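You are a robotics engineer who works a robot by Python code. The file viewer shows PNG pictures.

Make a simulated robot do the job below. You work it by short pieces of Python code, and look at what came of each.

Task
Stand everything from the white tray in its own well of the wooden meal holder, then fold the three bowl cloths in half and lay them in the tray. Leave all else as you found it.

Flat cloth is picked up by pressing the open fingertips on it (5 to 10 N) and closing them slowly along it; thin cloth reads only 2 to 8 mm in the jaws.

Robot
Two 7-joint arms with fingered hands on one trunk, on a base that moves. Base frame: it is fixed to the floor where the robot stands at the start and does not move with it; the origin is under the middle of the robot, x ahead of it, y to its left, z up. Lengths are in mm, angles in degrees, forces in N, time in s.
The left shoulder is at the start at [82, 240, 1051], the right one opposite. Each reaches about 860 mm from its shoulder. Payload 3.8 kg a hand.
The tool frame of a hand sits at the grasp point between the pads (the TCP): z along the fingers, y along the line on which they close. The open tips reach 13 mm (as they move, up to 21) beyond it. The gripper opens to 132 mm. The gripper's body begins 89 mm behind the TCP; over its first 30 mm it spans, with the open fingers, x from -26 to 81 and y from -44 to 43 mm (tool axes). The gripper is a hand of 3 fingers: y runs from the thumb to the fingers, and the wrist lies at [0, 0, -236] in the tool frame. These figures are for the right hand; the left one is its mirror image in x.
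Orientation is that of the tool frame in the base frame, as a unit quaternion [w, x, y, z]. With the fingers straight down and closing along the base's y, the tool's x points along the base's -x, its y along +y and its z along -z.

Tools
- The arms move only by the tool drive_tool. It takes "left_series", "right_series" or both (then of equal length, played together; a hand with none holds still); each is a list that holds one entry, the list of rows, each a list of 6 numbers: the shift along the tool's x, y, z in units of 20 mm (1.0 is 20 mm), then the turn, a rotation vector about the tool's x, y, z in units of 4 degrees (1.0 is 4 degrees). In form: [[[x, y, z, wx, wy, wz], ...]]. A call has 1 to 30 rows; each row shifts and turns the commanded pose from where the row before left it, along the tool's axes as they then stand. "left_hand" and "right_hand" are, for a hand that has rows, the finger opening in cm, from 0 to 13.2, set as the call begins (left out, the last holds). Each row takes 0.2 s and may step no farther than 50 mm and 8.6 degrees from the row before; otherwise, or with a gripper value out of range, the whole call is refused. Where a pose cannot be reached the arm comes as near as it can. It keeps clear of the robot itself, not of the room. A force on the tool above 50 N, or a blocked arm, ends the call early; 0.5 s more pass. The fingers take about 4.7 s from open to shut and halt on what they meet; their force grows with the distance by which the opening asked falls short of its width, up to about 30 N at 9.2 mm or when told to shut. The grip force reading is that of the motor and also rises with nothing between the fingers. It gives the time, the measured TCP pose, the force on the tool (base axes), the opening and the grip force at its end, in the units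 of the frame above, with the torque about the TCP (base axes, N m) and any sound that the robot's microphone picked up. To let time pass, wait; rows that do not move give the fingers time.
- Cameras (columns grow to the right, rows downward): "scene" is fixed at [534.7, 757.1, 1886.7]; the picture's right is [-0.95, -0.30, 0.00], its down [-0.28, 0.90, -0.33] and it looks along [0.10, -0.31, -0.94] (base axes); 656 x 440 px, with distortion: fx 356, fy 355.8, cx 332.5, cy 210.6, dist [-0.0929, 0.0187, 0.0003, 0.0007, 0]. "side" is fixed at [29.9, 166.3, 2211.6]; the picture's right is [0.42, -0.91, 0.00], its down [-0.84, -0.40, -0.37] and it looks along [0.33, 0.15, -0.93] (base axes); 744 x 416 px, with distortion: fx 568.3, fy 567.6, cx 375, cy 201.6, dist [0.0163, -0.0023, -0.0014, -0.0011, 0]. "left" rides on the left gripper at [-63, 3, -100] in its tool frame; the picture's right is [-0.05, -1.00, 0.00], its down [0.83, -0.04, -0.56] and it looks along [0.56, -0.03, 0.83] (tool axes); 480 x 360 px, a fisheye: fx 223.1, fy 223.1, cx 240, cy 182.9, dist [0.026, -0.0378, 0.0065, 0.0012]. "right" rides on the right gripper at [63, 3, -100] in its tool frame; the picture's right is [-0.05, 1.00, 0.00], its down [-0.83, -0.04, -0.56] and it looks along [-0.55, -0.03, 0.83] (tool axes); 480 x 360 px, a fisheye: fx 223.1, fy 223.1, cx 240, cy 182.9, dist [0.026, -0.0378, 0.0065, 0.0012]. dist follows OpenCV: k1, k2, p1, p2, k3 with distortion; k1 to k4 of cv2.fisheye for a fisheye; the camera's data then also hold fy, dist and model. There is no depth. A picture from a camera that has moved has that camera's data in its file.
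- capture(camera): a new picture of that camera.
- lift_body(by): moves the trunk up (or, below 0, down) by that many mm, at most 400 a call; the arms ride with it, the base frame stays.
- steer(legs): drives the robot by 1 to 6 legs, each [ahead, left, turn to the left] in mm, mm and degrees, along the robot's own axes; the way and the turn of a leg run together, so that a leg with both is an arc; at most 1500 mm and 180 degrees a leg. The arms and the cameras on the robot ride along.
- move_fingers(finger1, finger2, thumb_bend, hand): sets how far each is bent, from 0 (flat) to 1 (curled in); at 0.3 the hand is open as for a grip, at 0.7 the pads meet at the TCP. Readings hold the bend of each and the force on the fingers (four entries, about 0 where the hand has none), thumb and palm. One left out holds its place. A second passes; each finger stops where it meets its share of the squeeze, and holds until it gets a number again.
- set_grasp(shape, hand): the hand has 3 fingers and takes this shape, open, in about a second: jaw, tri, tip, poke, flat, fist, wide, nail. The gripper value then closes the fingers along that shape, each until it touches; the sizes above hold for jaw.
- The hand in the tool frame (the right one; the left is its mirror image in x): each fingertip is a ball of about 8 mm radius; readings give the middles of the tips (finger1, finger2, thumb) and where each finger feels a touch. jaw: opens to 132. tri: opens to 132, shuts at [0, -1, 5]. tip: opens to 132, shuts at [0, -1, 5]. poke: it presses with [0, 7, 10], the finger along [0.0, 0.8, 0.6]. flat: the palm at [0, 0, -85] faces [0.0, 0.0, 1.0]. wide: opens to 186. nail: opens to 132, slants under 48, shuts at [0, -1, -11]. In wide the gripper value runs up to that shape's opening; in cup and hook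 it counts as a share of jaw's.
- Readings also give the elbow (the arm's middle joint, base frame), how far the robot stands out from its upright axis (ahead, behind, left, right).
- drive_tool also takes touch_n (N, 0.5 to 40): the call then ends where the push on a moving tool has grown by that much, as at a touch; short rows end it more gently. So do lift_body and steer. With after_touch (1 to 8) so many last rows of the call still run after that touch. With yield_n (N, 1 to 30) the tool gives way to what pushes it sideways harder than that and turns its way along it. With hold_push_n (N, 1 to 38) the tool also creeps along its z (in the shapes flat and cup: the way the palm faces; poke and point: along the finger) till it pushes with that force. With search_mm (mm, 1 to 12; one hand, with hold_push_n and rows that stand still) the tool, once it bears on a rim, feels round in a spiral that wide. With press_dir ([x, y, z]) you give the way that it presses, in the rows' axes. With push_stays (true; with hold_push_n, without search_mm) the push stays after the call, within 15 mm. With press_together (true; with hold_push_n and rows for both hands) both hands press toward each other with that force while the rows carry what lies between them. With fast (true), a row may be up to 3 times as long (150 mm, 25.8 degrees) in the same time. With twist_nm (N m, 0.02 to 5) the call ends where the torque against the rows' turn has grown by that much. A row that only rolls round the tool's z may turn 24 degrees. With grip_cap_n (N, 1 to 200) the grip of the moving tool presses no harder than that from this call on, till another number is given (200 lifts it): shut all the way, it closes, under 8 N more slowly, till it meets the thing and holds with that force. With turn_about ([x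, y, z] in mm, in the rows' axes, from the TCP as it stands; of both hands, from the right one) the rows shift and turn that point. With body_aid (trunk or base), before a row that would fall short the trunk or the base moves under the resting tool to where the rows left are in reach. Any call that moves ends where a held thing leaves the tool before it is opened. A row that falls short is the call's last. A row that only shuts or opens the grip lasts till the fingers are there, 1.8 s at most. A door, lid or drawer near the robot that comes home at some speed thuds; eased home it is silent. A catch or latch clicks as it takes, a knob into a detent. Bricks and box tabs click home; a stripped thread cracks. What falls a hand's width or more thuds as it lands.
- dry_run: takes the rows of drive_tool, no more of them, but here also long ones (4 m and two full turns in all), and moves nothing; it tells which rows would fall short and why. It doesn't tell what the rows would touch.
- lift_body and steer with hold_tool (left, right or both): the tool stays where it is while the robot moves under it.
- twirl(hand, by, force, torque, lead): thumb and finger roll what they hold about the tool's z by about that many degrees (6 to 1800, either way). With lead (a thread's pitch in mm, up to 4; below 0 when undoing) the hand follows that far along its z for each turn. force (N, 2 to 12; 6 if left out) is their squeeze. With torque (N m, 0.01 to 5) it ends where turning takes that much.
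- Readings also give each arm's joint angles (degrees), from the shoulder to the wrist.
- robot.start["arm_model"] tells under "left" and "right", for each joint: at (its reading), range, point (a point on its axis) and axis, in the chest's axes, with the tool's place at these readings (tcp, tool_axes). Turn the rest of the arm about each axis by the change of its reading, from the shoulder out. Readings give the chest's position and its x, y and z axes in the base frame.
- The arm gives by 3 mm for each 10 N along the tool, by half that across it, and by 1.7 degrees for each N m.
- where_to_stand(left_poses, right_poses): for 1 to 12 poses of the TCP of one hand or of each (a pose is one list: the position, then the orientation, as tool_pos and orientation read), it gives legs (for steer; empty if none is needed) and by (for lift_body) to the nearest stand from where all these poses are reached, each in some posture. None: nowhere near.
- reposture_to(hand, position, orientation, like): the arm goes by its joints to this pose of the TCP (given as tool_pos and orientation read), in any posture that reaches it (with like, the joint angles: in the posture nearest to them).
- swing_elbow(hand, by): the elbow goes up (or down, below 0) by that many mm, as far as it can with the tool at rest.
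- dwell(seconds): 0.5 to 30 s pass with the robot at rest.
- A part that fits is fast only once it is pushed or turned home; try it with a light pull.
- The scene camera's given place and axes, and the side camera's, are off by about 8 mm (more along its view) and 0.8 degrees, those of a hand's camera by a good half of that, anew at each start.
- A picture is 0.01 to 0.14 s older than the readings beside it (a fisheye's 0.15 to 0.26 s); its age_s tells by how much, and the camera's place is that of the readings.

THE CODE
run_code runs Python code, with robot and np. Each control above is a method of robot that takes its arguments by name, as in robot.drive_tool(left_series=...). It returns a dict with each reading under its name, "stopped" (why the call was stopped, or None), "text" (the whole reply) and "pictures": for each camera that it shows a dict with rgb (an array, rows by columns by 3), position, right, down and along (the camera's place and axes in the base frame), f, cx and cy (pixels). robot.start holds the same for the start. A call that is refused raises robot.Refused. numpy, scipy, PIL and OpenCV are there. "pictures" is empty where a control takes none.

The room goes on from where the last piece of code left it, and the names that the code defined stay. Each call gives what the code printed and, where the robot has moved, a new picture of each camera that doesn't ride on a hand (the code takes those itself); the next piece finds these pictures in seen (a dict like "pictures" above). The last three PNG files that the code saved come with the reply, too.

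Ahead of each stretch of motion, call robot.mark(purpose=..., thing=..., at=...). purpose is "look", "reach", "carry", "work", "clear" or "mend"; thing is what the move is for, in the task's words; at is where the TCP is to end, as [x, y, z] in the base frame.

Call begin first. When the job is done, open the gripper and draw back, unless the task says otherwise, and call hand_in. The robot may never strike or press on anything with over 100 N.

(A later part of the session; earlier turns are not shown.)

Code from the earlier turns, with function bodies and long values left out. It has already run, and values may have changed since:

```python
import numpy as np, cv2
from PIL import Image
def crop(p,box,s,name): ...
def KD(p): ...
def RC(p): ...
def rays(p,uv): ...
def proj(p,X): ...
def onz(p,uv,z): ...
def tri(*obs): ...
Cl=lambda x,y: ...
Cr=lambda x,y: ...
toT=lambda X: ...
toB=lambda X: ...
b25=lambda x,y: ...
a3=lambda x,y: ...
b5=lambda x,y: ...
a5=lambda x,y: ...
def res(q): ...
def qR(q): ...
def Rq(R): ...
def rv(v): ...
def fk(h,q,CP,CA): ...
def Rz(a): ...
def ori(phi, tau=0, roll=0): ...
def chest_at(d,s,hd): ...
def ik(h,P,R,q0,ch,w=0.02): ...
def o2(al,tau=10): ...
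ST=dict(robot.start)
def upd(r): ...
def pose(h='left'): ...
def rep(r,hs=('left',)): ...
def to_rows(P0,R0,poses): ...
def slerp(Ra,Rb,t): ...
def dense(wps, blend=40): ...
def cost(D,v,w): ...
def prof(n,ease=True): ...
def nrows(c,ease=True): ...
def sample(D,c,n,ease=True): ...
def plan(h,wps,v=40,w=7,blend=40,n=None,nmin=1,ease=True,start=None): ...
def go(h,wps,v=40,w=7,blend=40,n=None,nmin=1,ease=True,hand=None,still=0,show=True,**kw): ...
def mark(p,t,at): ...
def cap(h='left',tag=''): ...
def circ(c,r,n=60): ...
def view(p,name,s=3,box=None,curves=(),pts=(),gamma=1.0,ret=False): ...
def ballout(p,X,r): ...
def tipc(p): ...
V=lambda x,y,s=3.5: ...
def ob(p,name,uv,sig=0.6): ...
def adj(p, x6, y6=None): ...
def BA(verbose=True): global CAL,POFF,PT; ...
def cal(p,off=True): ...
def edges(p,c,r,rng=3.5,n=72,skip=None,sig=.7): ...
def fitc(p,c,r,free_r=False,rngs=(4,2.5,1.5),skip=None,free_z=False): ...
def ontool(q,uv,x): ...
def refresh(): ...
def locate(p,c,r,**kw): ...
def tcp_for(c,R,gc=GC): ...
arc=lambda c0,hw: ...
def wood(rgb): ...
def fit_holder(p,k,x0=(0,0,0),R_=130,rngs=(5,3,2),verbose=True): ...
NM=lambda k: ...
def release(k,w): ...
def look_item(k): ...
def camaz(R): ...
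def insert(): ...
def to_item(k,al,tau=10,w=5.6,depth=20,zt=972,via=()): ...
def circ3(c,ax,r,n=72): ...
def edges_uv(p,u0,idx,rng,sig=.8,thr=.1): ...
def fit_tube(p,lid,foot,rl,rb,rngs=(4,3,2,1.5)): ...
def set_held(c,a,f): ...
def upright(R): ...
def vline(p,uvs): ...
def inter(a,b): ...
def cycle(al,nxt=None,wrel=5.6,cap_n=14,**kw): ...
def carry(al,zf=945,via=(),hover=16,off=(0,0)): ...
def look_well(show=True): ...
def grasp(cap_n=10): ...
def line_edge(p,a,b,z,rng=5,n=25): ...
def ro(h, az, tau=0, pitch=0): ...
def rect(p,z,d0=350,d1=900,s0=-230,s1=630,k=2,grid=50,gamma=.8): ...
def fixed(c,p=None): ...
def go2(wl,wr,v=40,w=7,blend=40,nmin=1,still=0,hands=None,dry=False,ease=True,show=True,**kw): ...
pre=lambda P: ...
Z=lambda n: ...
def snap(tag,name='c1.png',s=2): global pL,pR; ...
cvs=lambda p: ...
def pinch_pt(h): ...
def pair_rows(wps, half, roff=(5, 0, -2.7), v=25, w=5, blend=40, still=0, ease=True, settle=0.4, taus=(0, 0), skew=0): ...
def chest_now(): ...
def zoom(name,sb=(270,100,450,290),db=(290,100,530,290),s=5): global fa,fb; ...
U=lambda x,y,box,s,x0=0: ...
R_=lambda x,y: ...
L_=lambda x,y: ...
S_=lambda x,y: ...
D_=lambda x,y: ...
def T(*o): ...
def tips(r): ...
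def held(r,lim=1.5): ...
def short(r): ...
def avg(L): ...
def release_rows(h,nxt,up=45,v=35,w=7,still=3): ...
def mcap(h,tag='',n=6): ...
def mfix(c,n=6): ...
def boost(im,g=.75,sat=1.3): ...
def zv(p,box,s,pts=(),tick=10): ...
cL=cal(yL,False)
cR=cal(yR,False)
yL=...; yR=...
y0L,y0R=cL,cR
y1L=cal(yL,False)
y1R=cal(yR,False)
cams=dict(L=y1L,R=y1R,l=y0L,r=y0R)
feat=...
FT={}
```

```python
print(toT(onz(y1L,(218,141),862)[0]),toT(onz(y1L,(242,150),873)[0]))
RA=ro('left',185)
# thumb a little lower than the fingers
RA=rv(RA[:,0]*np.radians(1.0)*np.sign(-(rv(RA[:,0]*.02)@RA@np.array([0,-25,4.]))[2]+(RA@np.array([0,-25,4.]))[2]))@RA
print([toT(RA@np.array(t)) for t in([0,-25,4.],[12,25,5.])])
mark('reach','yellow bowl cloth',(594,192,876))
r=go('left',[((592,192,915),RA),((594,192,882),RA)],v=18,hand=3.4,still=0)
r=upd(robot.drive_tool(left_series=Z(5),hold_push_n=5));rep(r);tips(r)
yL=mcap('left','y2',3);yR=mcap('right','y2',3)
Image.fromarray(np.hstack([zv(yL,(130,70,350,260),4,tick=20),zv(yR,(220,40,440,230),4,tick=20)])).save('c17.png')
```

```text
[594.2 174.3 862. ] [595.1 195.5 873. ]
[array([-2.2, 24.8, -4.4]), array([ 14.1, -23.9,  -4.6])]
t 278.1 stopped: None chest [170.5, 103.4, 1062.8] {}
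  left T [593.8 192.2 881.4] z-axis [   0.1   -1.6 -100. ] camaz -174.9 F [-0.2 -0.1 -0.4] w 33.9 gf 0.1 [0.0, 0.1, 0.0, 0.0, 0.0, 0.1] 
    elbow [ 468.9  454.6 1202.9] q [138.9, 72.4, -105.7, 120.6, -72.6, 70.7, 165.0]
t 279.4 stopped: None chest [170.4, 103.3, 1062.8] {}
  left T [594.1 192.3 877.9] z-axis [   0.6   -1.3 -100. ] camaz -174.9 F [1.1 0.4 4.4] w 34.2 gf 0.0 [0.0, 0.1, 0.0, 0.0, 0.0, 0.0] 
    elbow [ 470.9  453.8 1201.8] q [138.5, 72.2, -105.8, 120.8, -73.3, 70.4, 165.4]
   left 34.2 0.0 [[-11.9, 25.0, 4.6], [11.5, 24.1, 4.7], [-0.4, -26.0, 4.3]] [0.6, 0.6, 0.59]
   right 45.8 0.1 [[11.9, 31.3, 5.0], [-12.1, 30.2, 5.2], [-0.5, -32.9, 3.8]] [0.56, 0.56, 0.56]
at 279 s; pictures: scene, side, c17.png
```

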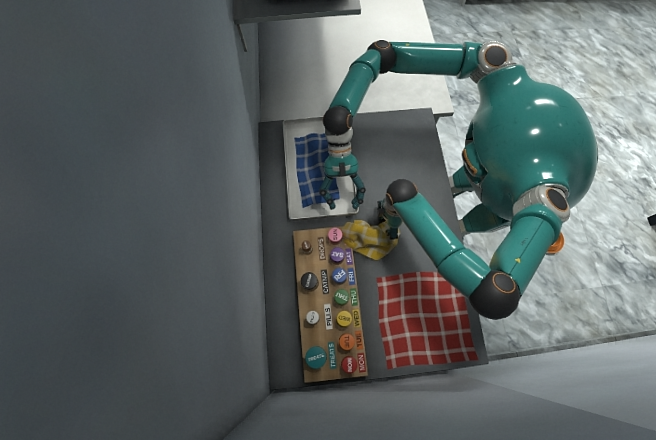

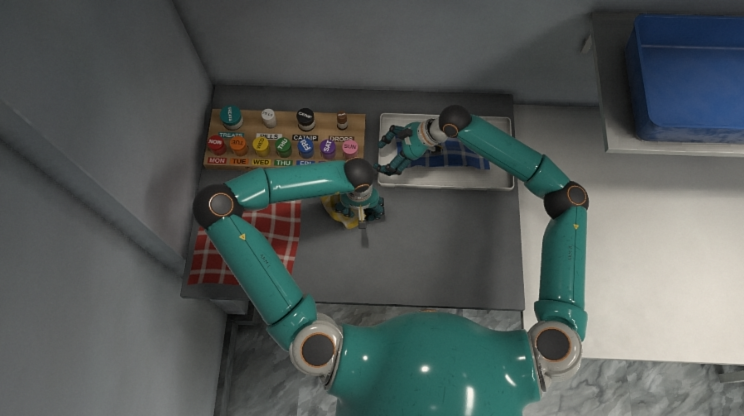

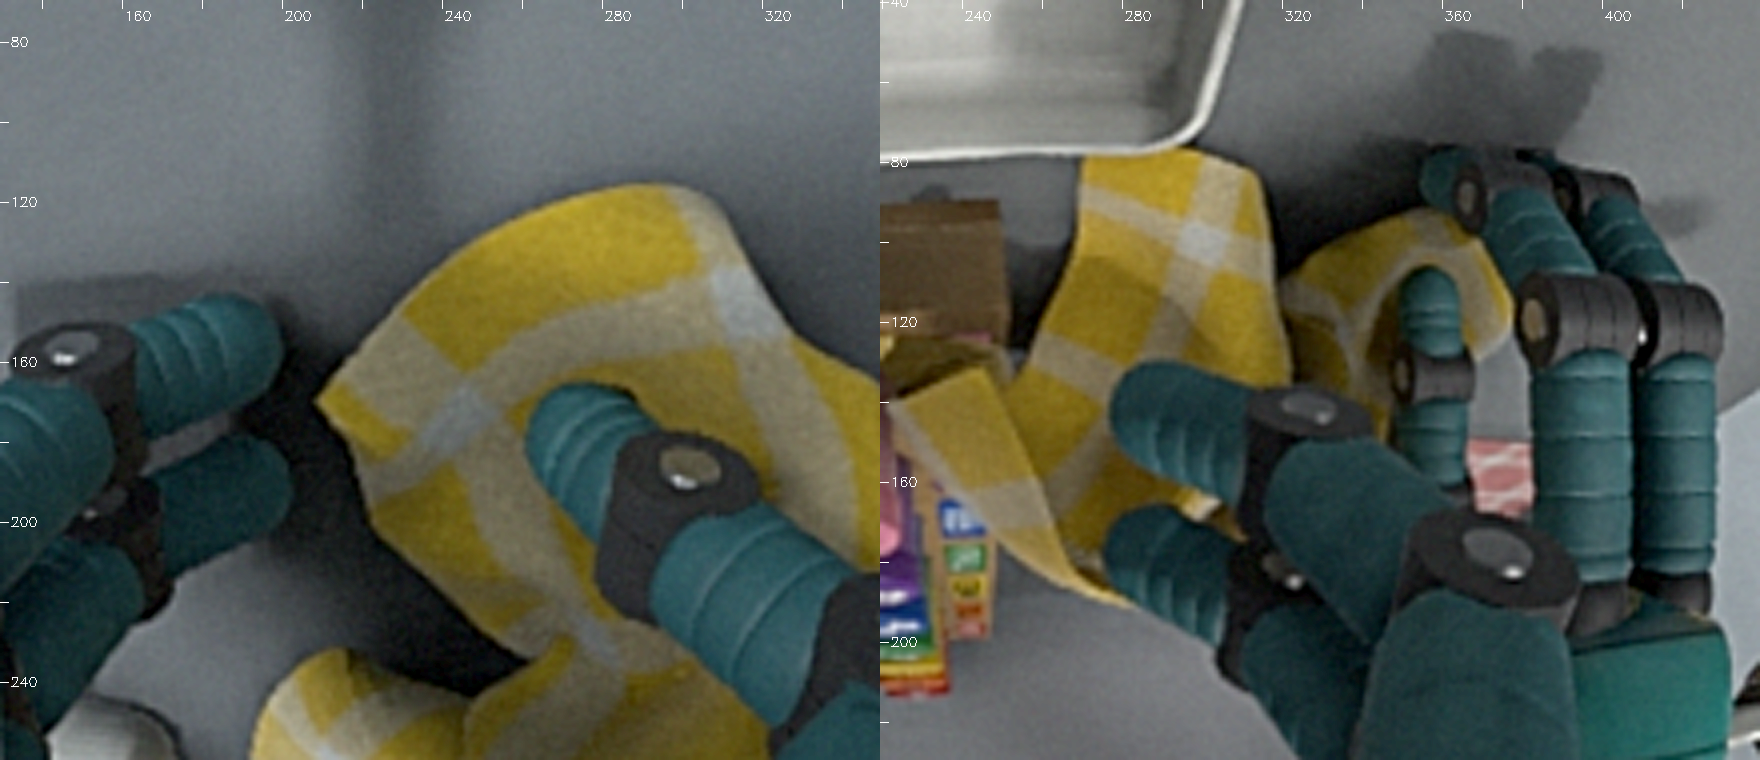

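```python
mark('work','yellow bowl cloth',(594,192,877))
r=upd(robot.drive_tool(left_series=Z(9),left_hand=0,hold_push_n=5,grip_cap_n=11));rep(r);tips(r)
yL=mcap('left','y3',2);yR=mcap('right','y3',2)
Image.fromarray(np.hstack([zv(yL,(130,70,350,260),4,tick=20),zv(yR,(220,40,440,230),4,tick=20)])).save('c18.png')
```

```text
t 283.8 stopped: None chest [170.2, 103.2, 1062.8] {}
  left T [593.9 191.9 876.6] z-axis [   0.4   -1.3 -100. ] camaz -174.9 F [-0.2  1.2  5.1] w 5.8 gf 11.0 [0.1, 0.1, 0.0, 0.1, 0.0, 0.1] 
    elbow [ 470.9  453.5 1201.2] q [138.3, 72.1, -105.8, 120.7, -73.4, 70.2, 165.5]
   left 5.8 11.0 [[-12.3, -4.4, 3.3], [12.8, -3.4, 3.1], [0.6, -16.6, 1.8]] [0.75, 0.75, 0.63]
   right 45.8 0.1 [[11.9, 31.3, 5.0], [-12.1, 30.2, 5.2], [-0.5, -32.9, 3.8]] [0.56, 0.56, 0.56]
at 284 s; pictures: scene, side, c18.png
```

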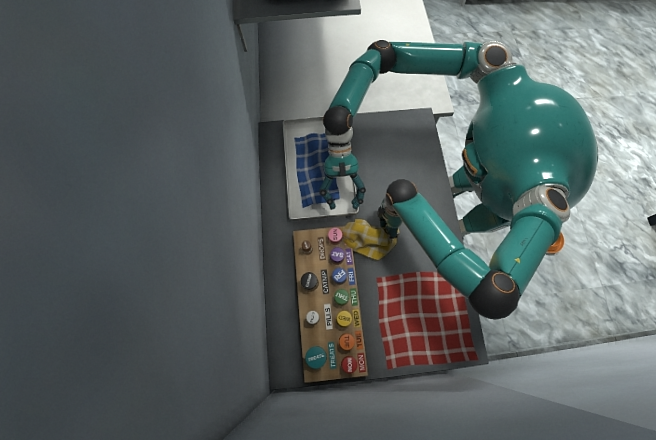

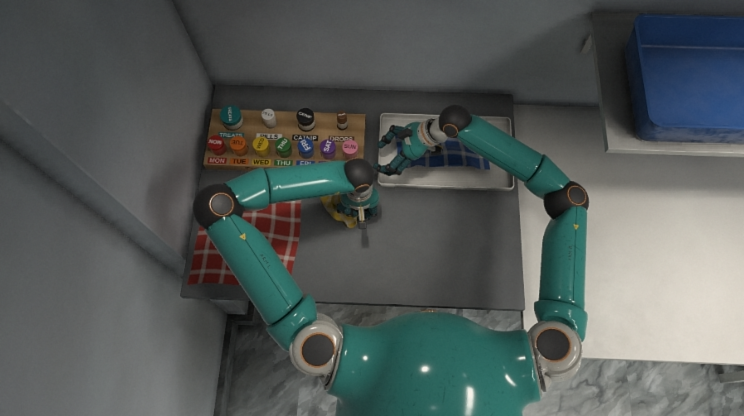

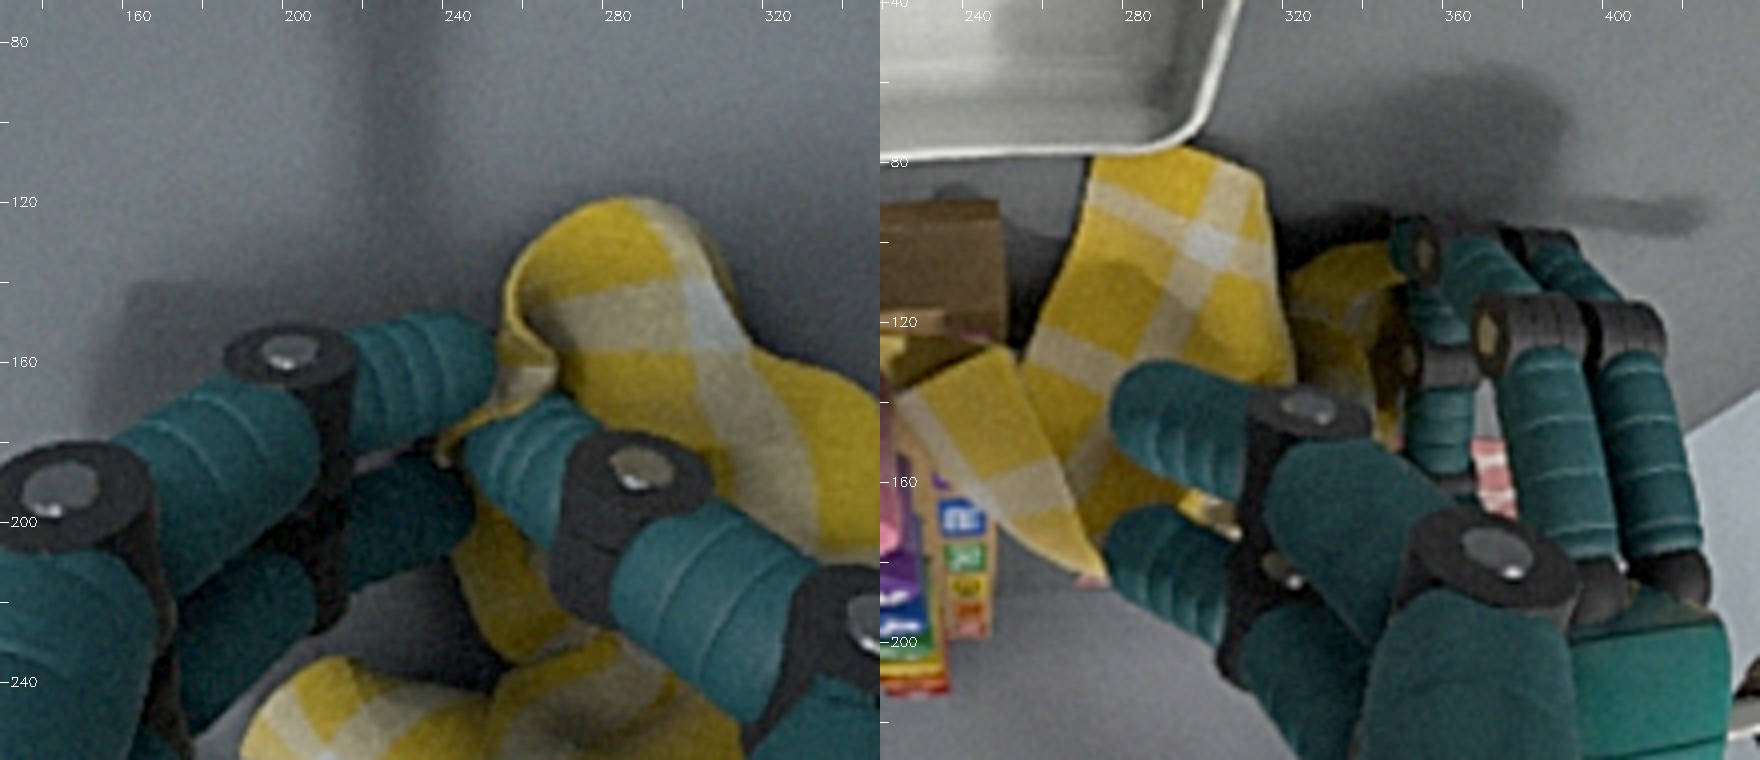

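```python
wl=[((590,192,915),ro('left',183)),((560,175,1000),ro('left',165)),((535,125,1130),ro('left',135)),((530,110,1200),ro('left',120))]
wr=[((665,55,990),ro('right',-90,-47)),((545,-45,1020),ro('right',-90,-55)),((520,-110,1030),ro('right',-90,-60))]
go2(wl,wr,v=24,w=6,dry=True)
Ds=[(h,dense([pose(h)]+[(toB(P),R) for P,R in w_])) for h,w_ in(('left',wl),('right',wr))]
for h,D in Ds:
    q=np.array(ST[h+'_joint angles'])
    for P,R in D[::25]+[D[-1]]:
        q,e,pts=ik(h,P,R,q,chest_now());print(h,toT(P),'elbow',toT(pts[3]),'wrist',toT(pts[5]),round(e,1))
```

```text
16 every row is in reach
left fingertips at the last pose, as now bent (base frame): [[437.0, 321.0, 1195.0], [455.0, 306.0, 1195.0], [454.0, 324.0, 1196.0]]
right fingertips at the last pose, as now bent (base frame): [[494.0, 89.0, 1016.0], [489.0, 100.0, 1037.0], [550.0, 118.0, 1027.0]]
left [593.9 191.9 876.6] elbow [ 470.7  453.1 1201.5] wrist [ 592.9  194.9 1112.9] 0.0
left [593.6 191.9 879.8] elbow [ 469.9  453.3 1202.7] wrist [ 592.7  194.6 1116.1] 0.0
left [584.6 188.7 927.6] elbow [ 458.4  454.3 1220.3] wrist [ 584.4  189.  1164. ] 0.0
left [575.  183.5 957.5] elbow [ 451.9  453.6 1230.7] wrist [ 574.9  183.5 1193.8] 0.0
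left [565.  176.7 987.6] elbow [ 446.8  451.  1240.8] wrist [ 565.   176.7 1224. ] 0.0
left [ 551.1  157.2 1046.2] elbow [ 444.   435.7 1260.7] wrist [ 551.   157.2 1282.5] 0.0
left [ 542.1  139.1 1093.3] elbow [ 444.7  417.  1276.7] wrist [ 542.   139.1 1329.6] 0.0
left [ 533.3  119.6 1156.1] elbow [ 444.9  388.7 1296.3] wrist [ 533.2  119.6 1392.4] 0.0
left [ 530.7  112.2 1189.7] elbow [ 444.4  372.3 1306. ] wrist [ 530.6  112.2 1426. ] 0.0
left [ 530.  110. 1200.] elbow [ 444.1  366.7 1309. ] wrist [ 529.9  110.  1436.3] 0.0
right [722.5 141.8 950.1] elbow [ 563.6 -262.  1065.3] wrist [ 723.1  -16.2 1125.8] 0.0
right [691.8  95.4 971.4] elbow [ 547.1 -321.8 1066. ] wrist [ 692.1  -70.6 1139.6] 0.0
right [653.9  47.3 991.8] elbow [ 517.7 -380.4 1067.8] wrist [ 654.  -127.4 1151. ] 0.0
right [ 605.    5. 1005.] elbow [ 474.3 -434.8 1071.6] wrist [ 605.1 -178.6 1153.9] 0.0
right [ 556.8  -37.9 1017.3] elbow [ 412.7 -482.9 1085.8] wrist [ 556.9 -230.1 1154.9] 0.0
right [ 529.   -86.6 1026.4] elbow [ 332.1 -511.6 1130.5] wrist [ 529.1 -287.4 1151.1] 0.0
right [ 520. -110. 1030.] elbow [ 313.9 -523.3 1090.1] wrist [ 520.2 -314.6 1148.3] 0.0
right [ 520. -110. 1030.] elbow [ 313.9 -523.3 1090. ] wrist [ 520.1 -314.6 1148.3] 0.0
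at 284 s; pictures: scene, side
```

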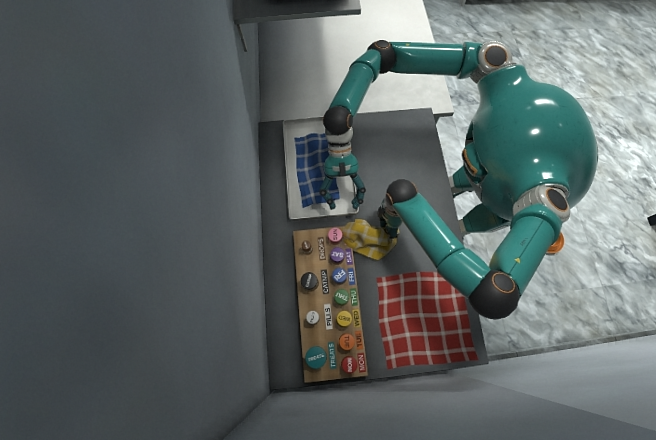

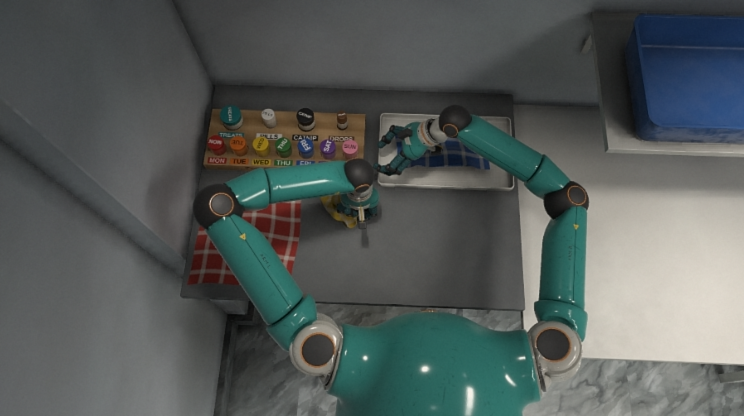

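```python
mark('mend','yellow bowl cloth',(530,110,1200))
r=go2(wl,wr,v=22,w=6,still=3,right_hand=5.5);tips(r)
yL=cap('left','y4');yR=cap('right','y4');fa=fixed('scene');fb=fixed('side')
Image.fromarray(np.hstack([zv(yL,(0,0,480,360),2,tick=20),zv(yR,(0,0,480,360),2,tick=20)])).save('c19.png')
Image.fromarray(np.hstack([zv(fa,(320,120,470,280),6),zv(fb,(320,140,470,300),6)])).save('c20.png')
```

```text
t 288.2 stopped: None chest [170.3, 103.4, 1063.0] {}
  left T [ 529.8  111.9 1198.6] z-axis [  -0.5   -0.6 -100. ] camaz 119.7 F [ 0.1 -0.  -0.5] w 3.2 gf 11.0 [0.0, 0.0, 0.0, 0.1, 0.0, 0.0] 
    elbow [ 443.7  369.4 1307.9] q [161.5, 58.7, -79.6, 90.3, -44.4, 110.7, 105.5]
  right T [ 520.3 -110.3 1028.9] z-axis [ -0.3  86.5 -50.1] camaz -89.7 F [ 0.7  0.2 -0.3] w 55.0 gf 0.0 [0.1, 0.0, 0.1, 0.1, 0.0, 0.0] 
    elbow [ 294.  -509.  1166.9] q [59.3, 112.5, -22.1, 129.9, 165.1, -48.0, -158.8]
   left 3.2 11.0 [[-12.3, -4.4, 3.3], [12.5, -3.1, 3.0], [0.1, -15.6, 2.1]] [0.75, 0.75, 0.64]
   right 55.0 0.0 [[12.1, 35.1, 4.4], [-11.9, 34.5, 5.3], [0.2, -36.6, 4.3]] [0.54, 0.53, 0.53]
at 291 s; pictures: scene, side, c19.png, c20.png
```

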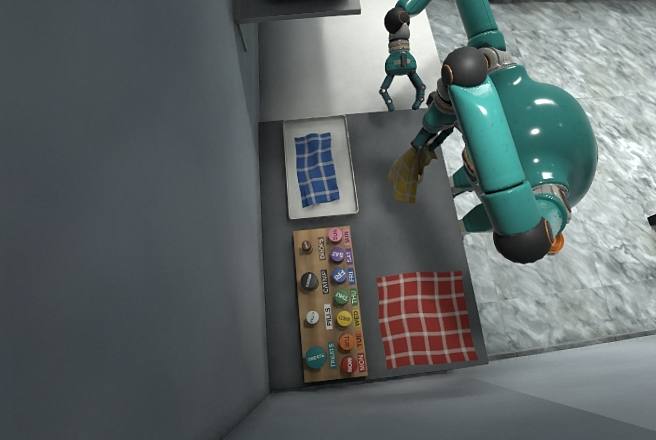

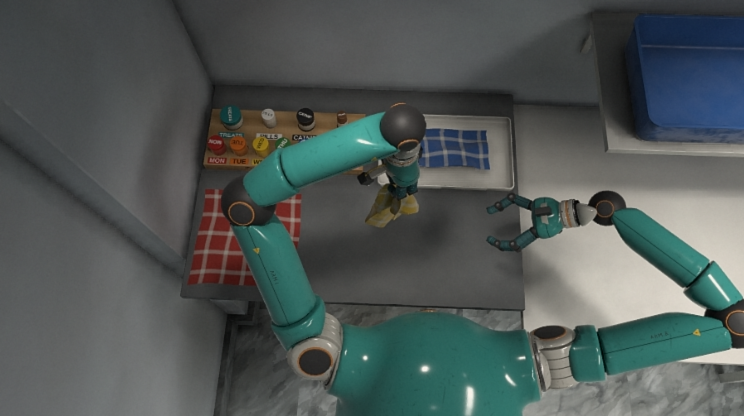

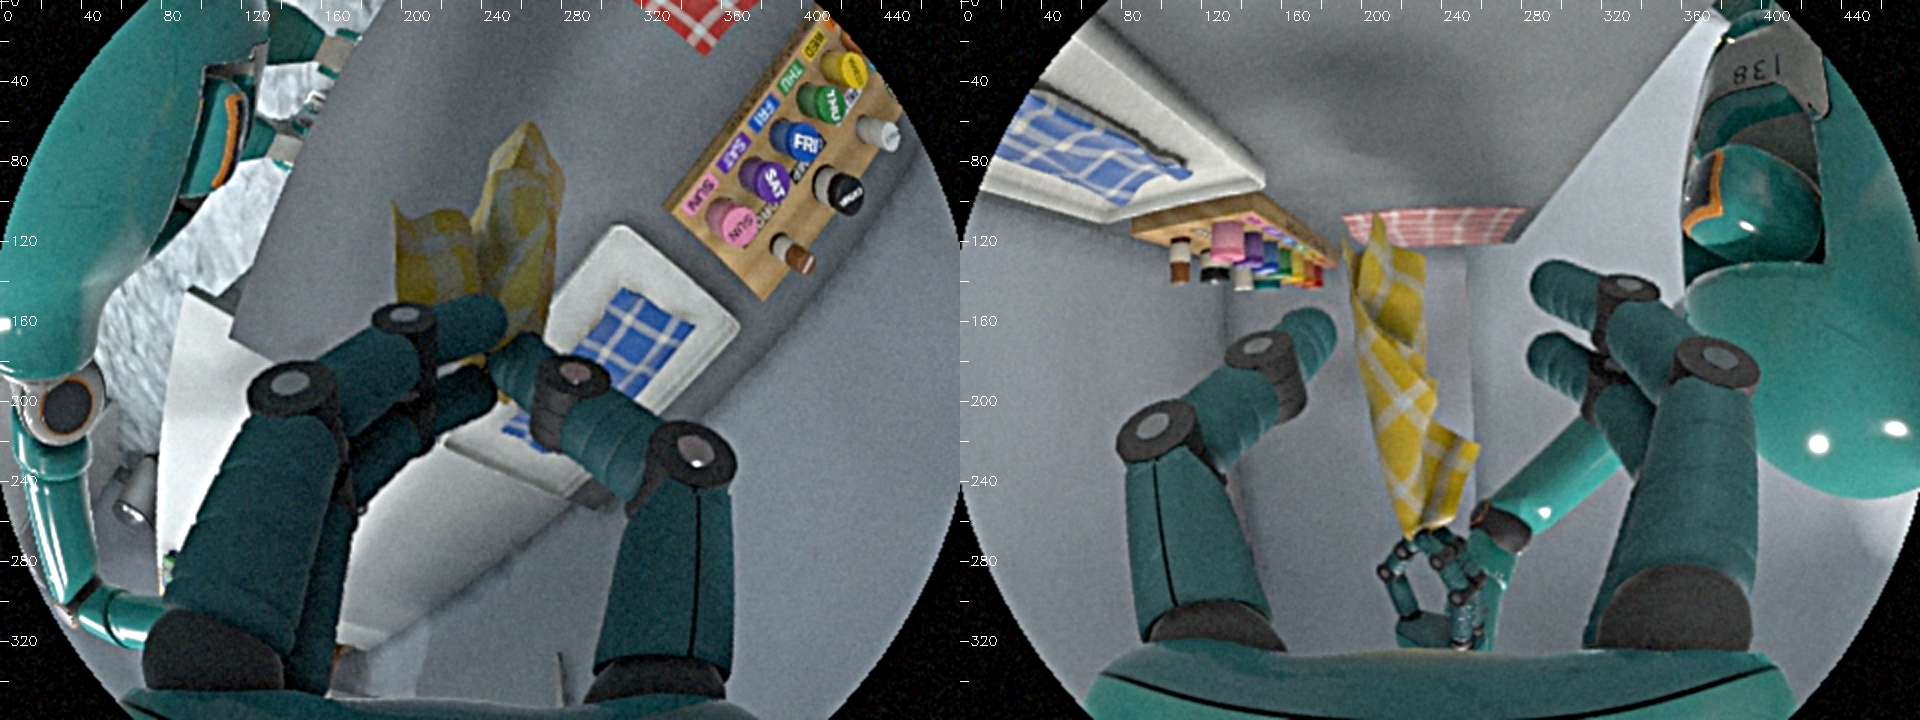

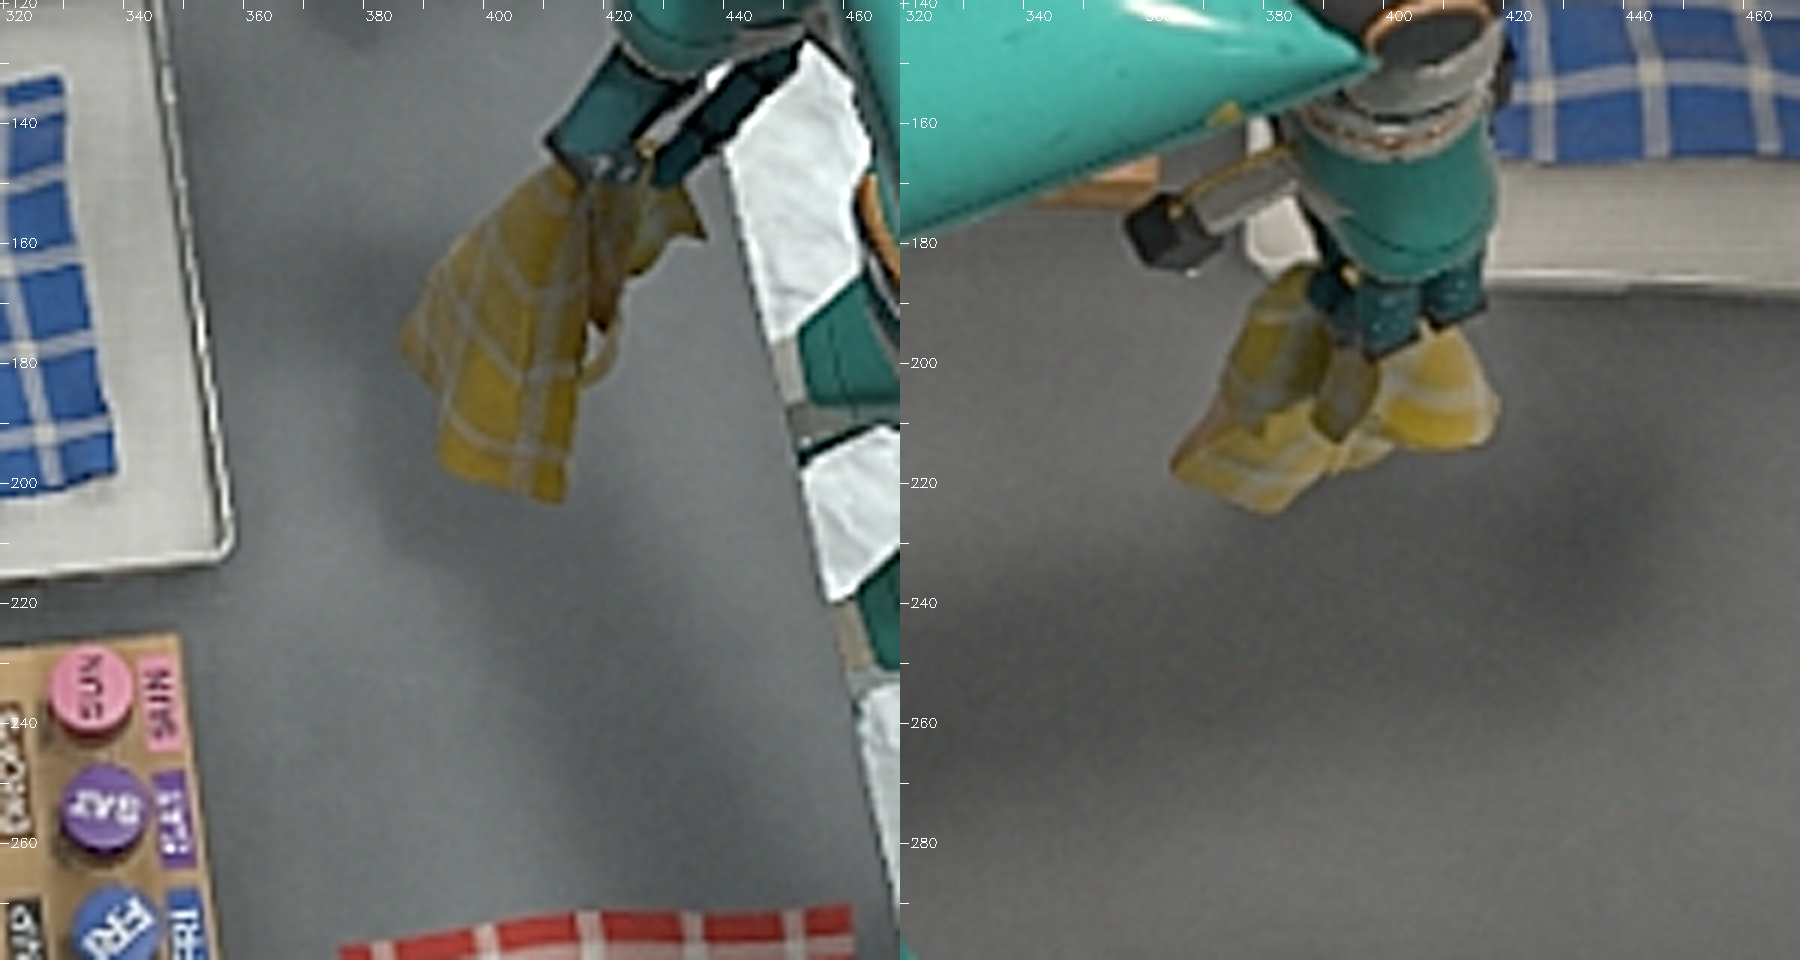

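```python
yR=cap('right','y5');yL=cap('left','y5');fa=fixed('scene');fb=fixed('side')
a=zv(yR,(170,95,290,300),6)[::-1,::-1];b=zv(yL,(170,40,300,245),6)
Image.fromarray(np.hstack([a,b])).save('c21.png')
Image.fromarray(np.hstack([zv(fa,(370,130,450,215),11),zv(fb,(350,160,430,245),11)])).save('c22.png')
```

```text
at 291 s; pictures: c21.png, c22.png
```

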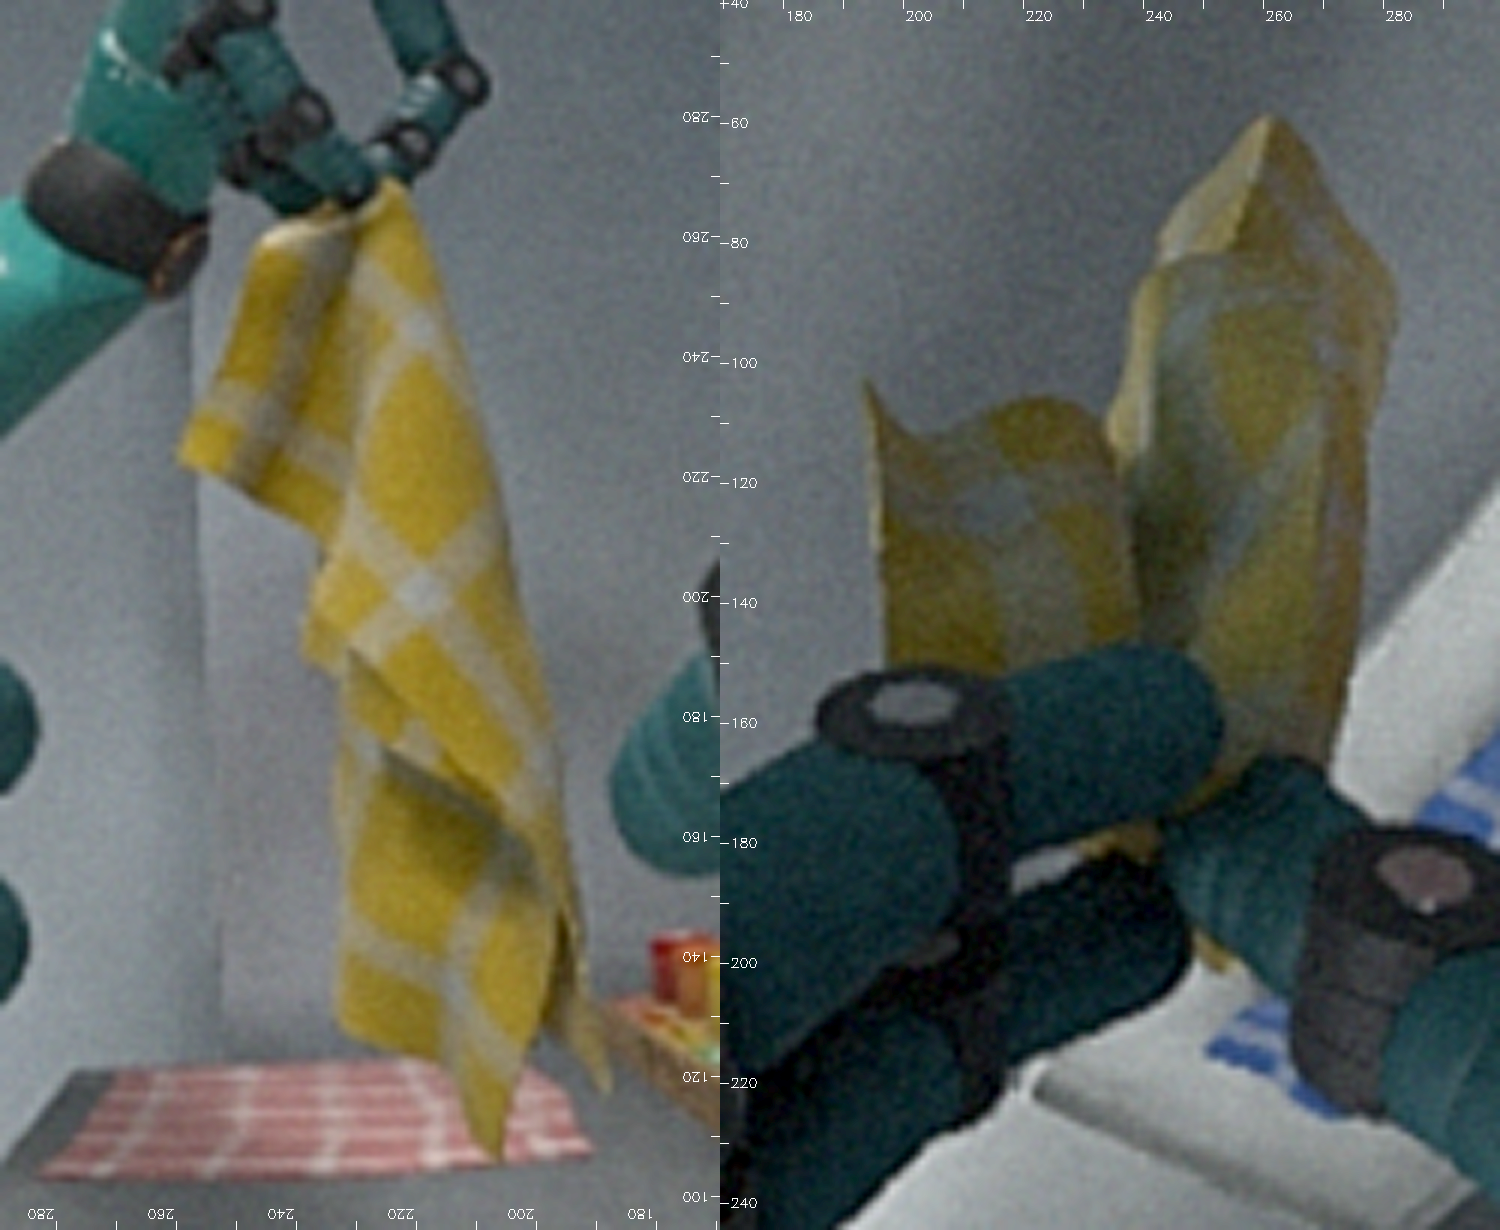

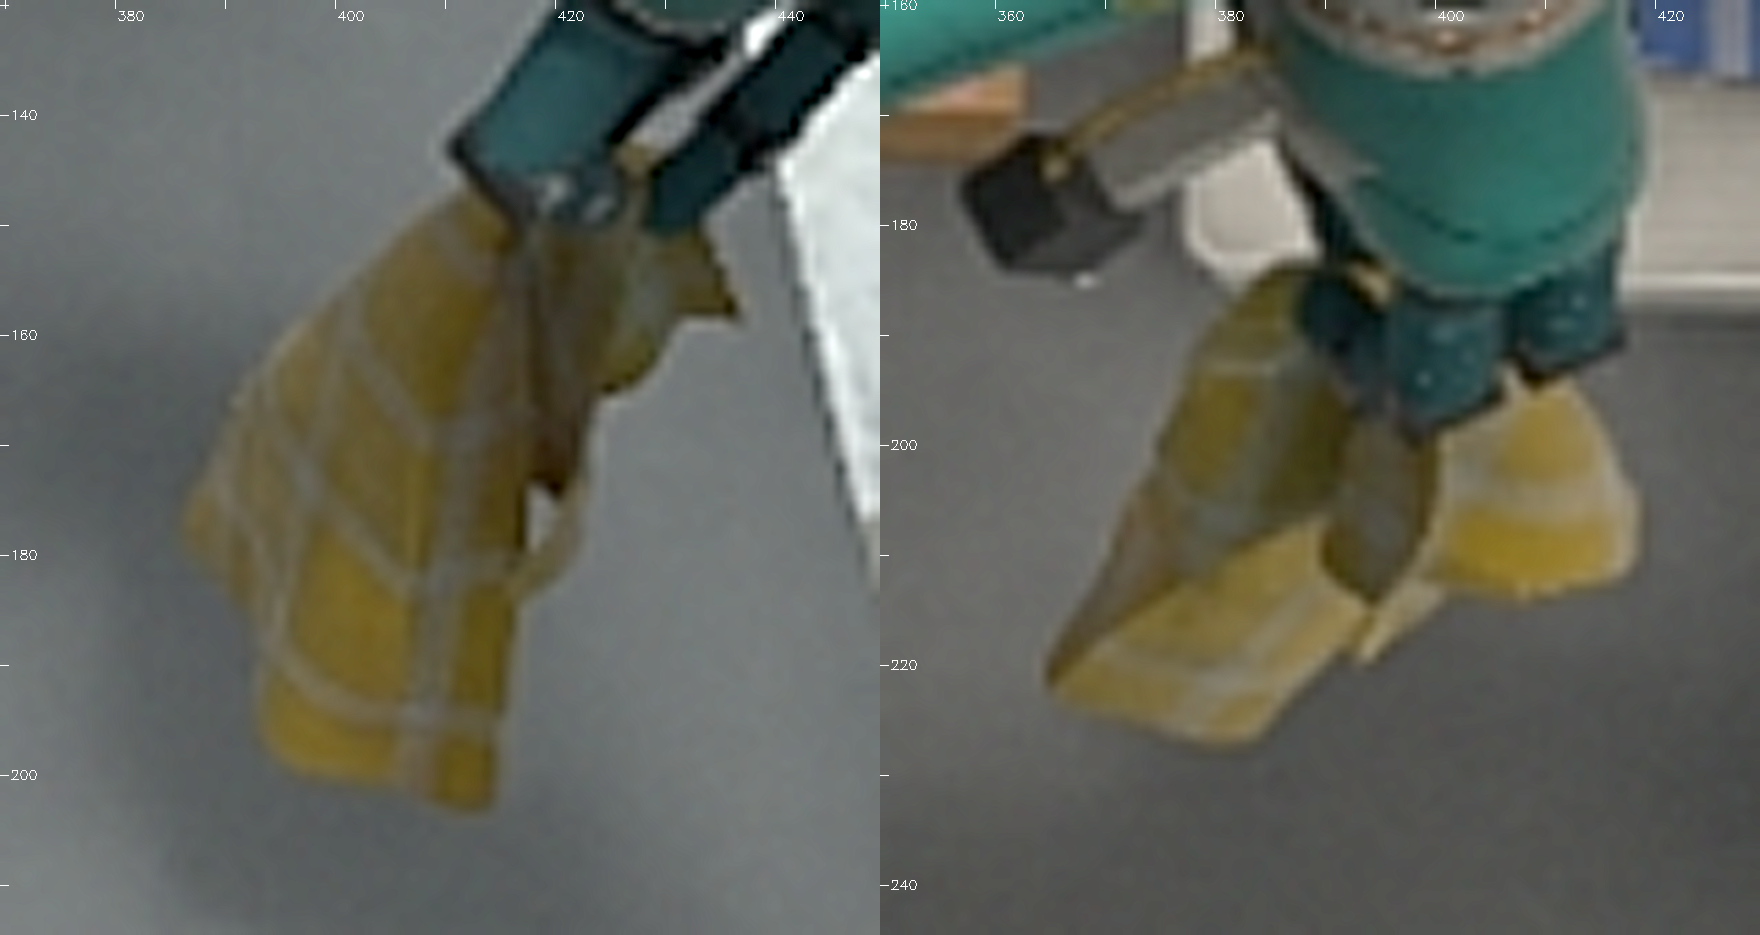

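```python
yR=mcap('right','y5',8);yL=mcap('left','y5',8);fa=mfix('scene',8);fb=mfix('side',8)
def zz(p,box,s,g=.6,pts=()):
    im=view(p,'',s,box=box,pts=pts,ret=True).astype(float)/255
    # stripes show best in the blue channel share
    x=im**g;m=x.mean(2,keepdims=True);x=m+(x-m)*1.8;x=x+1.2*(x-cv2.GaussianBlur(x,(0,0),1.5*s));im=(255*np.clip(x,0,1)).astype(np.uint8).copy();tick=10
    for x in range(-(-box[0]//tick)*tick,box[2],tick):
        c=int((x-box[0]+.5)*s);cv2.line(im,(c,0),(c,8),(255,255,255),1);cv2.putText(im,str(x),(c+2,20),0,.45,(255,255,255),1)
    for y in range(-(-box[1]//tick)*tick,box[3],tick):
        c=int((y-box[1]+.5)*s);cv2.line(im,(0,c),(8,c),(255,255,255),1);cv2.putText(im,str(y),(10,c+4),0,.45,(255,255,255),1)
    return im
Image.fromarray(np.hstack([zz(yR,(175,95,275,285),7),zz(yL,(180,40,295,230),7)])).save('c23.png')
Image.fromarray(np.hstack([zz(fa,(375,135,445,210),13),zz(fb,(355,165,425,240),13)])).save('c24.png')
y5L=cal(yL,False);y5R=cal(yR,False);cams=dict(L=y5L,R=y5R,a=fa,b=fb)
P,R=pose('left');pin=toT(P+R@pinch_pt('left'));print(pin)
for k,f in dict(K=dict(R=(259,222),L=(193.5,103),a=(436.5,158.5)),M=dict(L=(261,59),b=(365,222),a=(414,203)),M2=dict(L=(261,59),R=(187,117)),t1=dict(R=(205,105),a=(386,178)),t2=dict(R=(187,117),a=(386,178)),t3=dict(R=(187,117),a=(394,198)),t4=dict(R=(233,127),b=(382,227)),t5=dict(R=(205,105),b=(382,227))).items():
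    X,e=tri(*[(cams[c],uv) for c,uv in f.items()]);print(k,toT(X),round(e,1),'dist',round(np.linalg.norm(toT(X)-pin)))
```

```text
[ 538.2  116.7 1195.5]
K [ 492.   112.9 1111.7] 7.2 dist 96
M [528.1 176.7 976.4] 4.5 dist 227
M2 [577.  163.6 926. ] 43.1 dist 276
t1 [577.3  77.1 932. ] 5.2 dist 269
t2 [592.7  81.8 948.6] 6.8 dist 255
t3 [592.1 138.4 937.6] 22.0 dist 264
t4 [530.9 139.3 953.6] 5.9 dist 243
t5 [562.6 137.6 908.5] 21.3 dist 289
at 291 s; pictures: c23.png, c24.png
```

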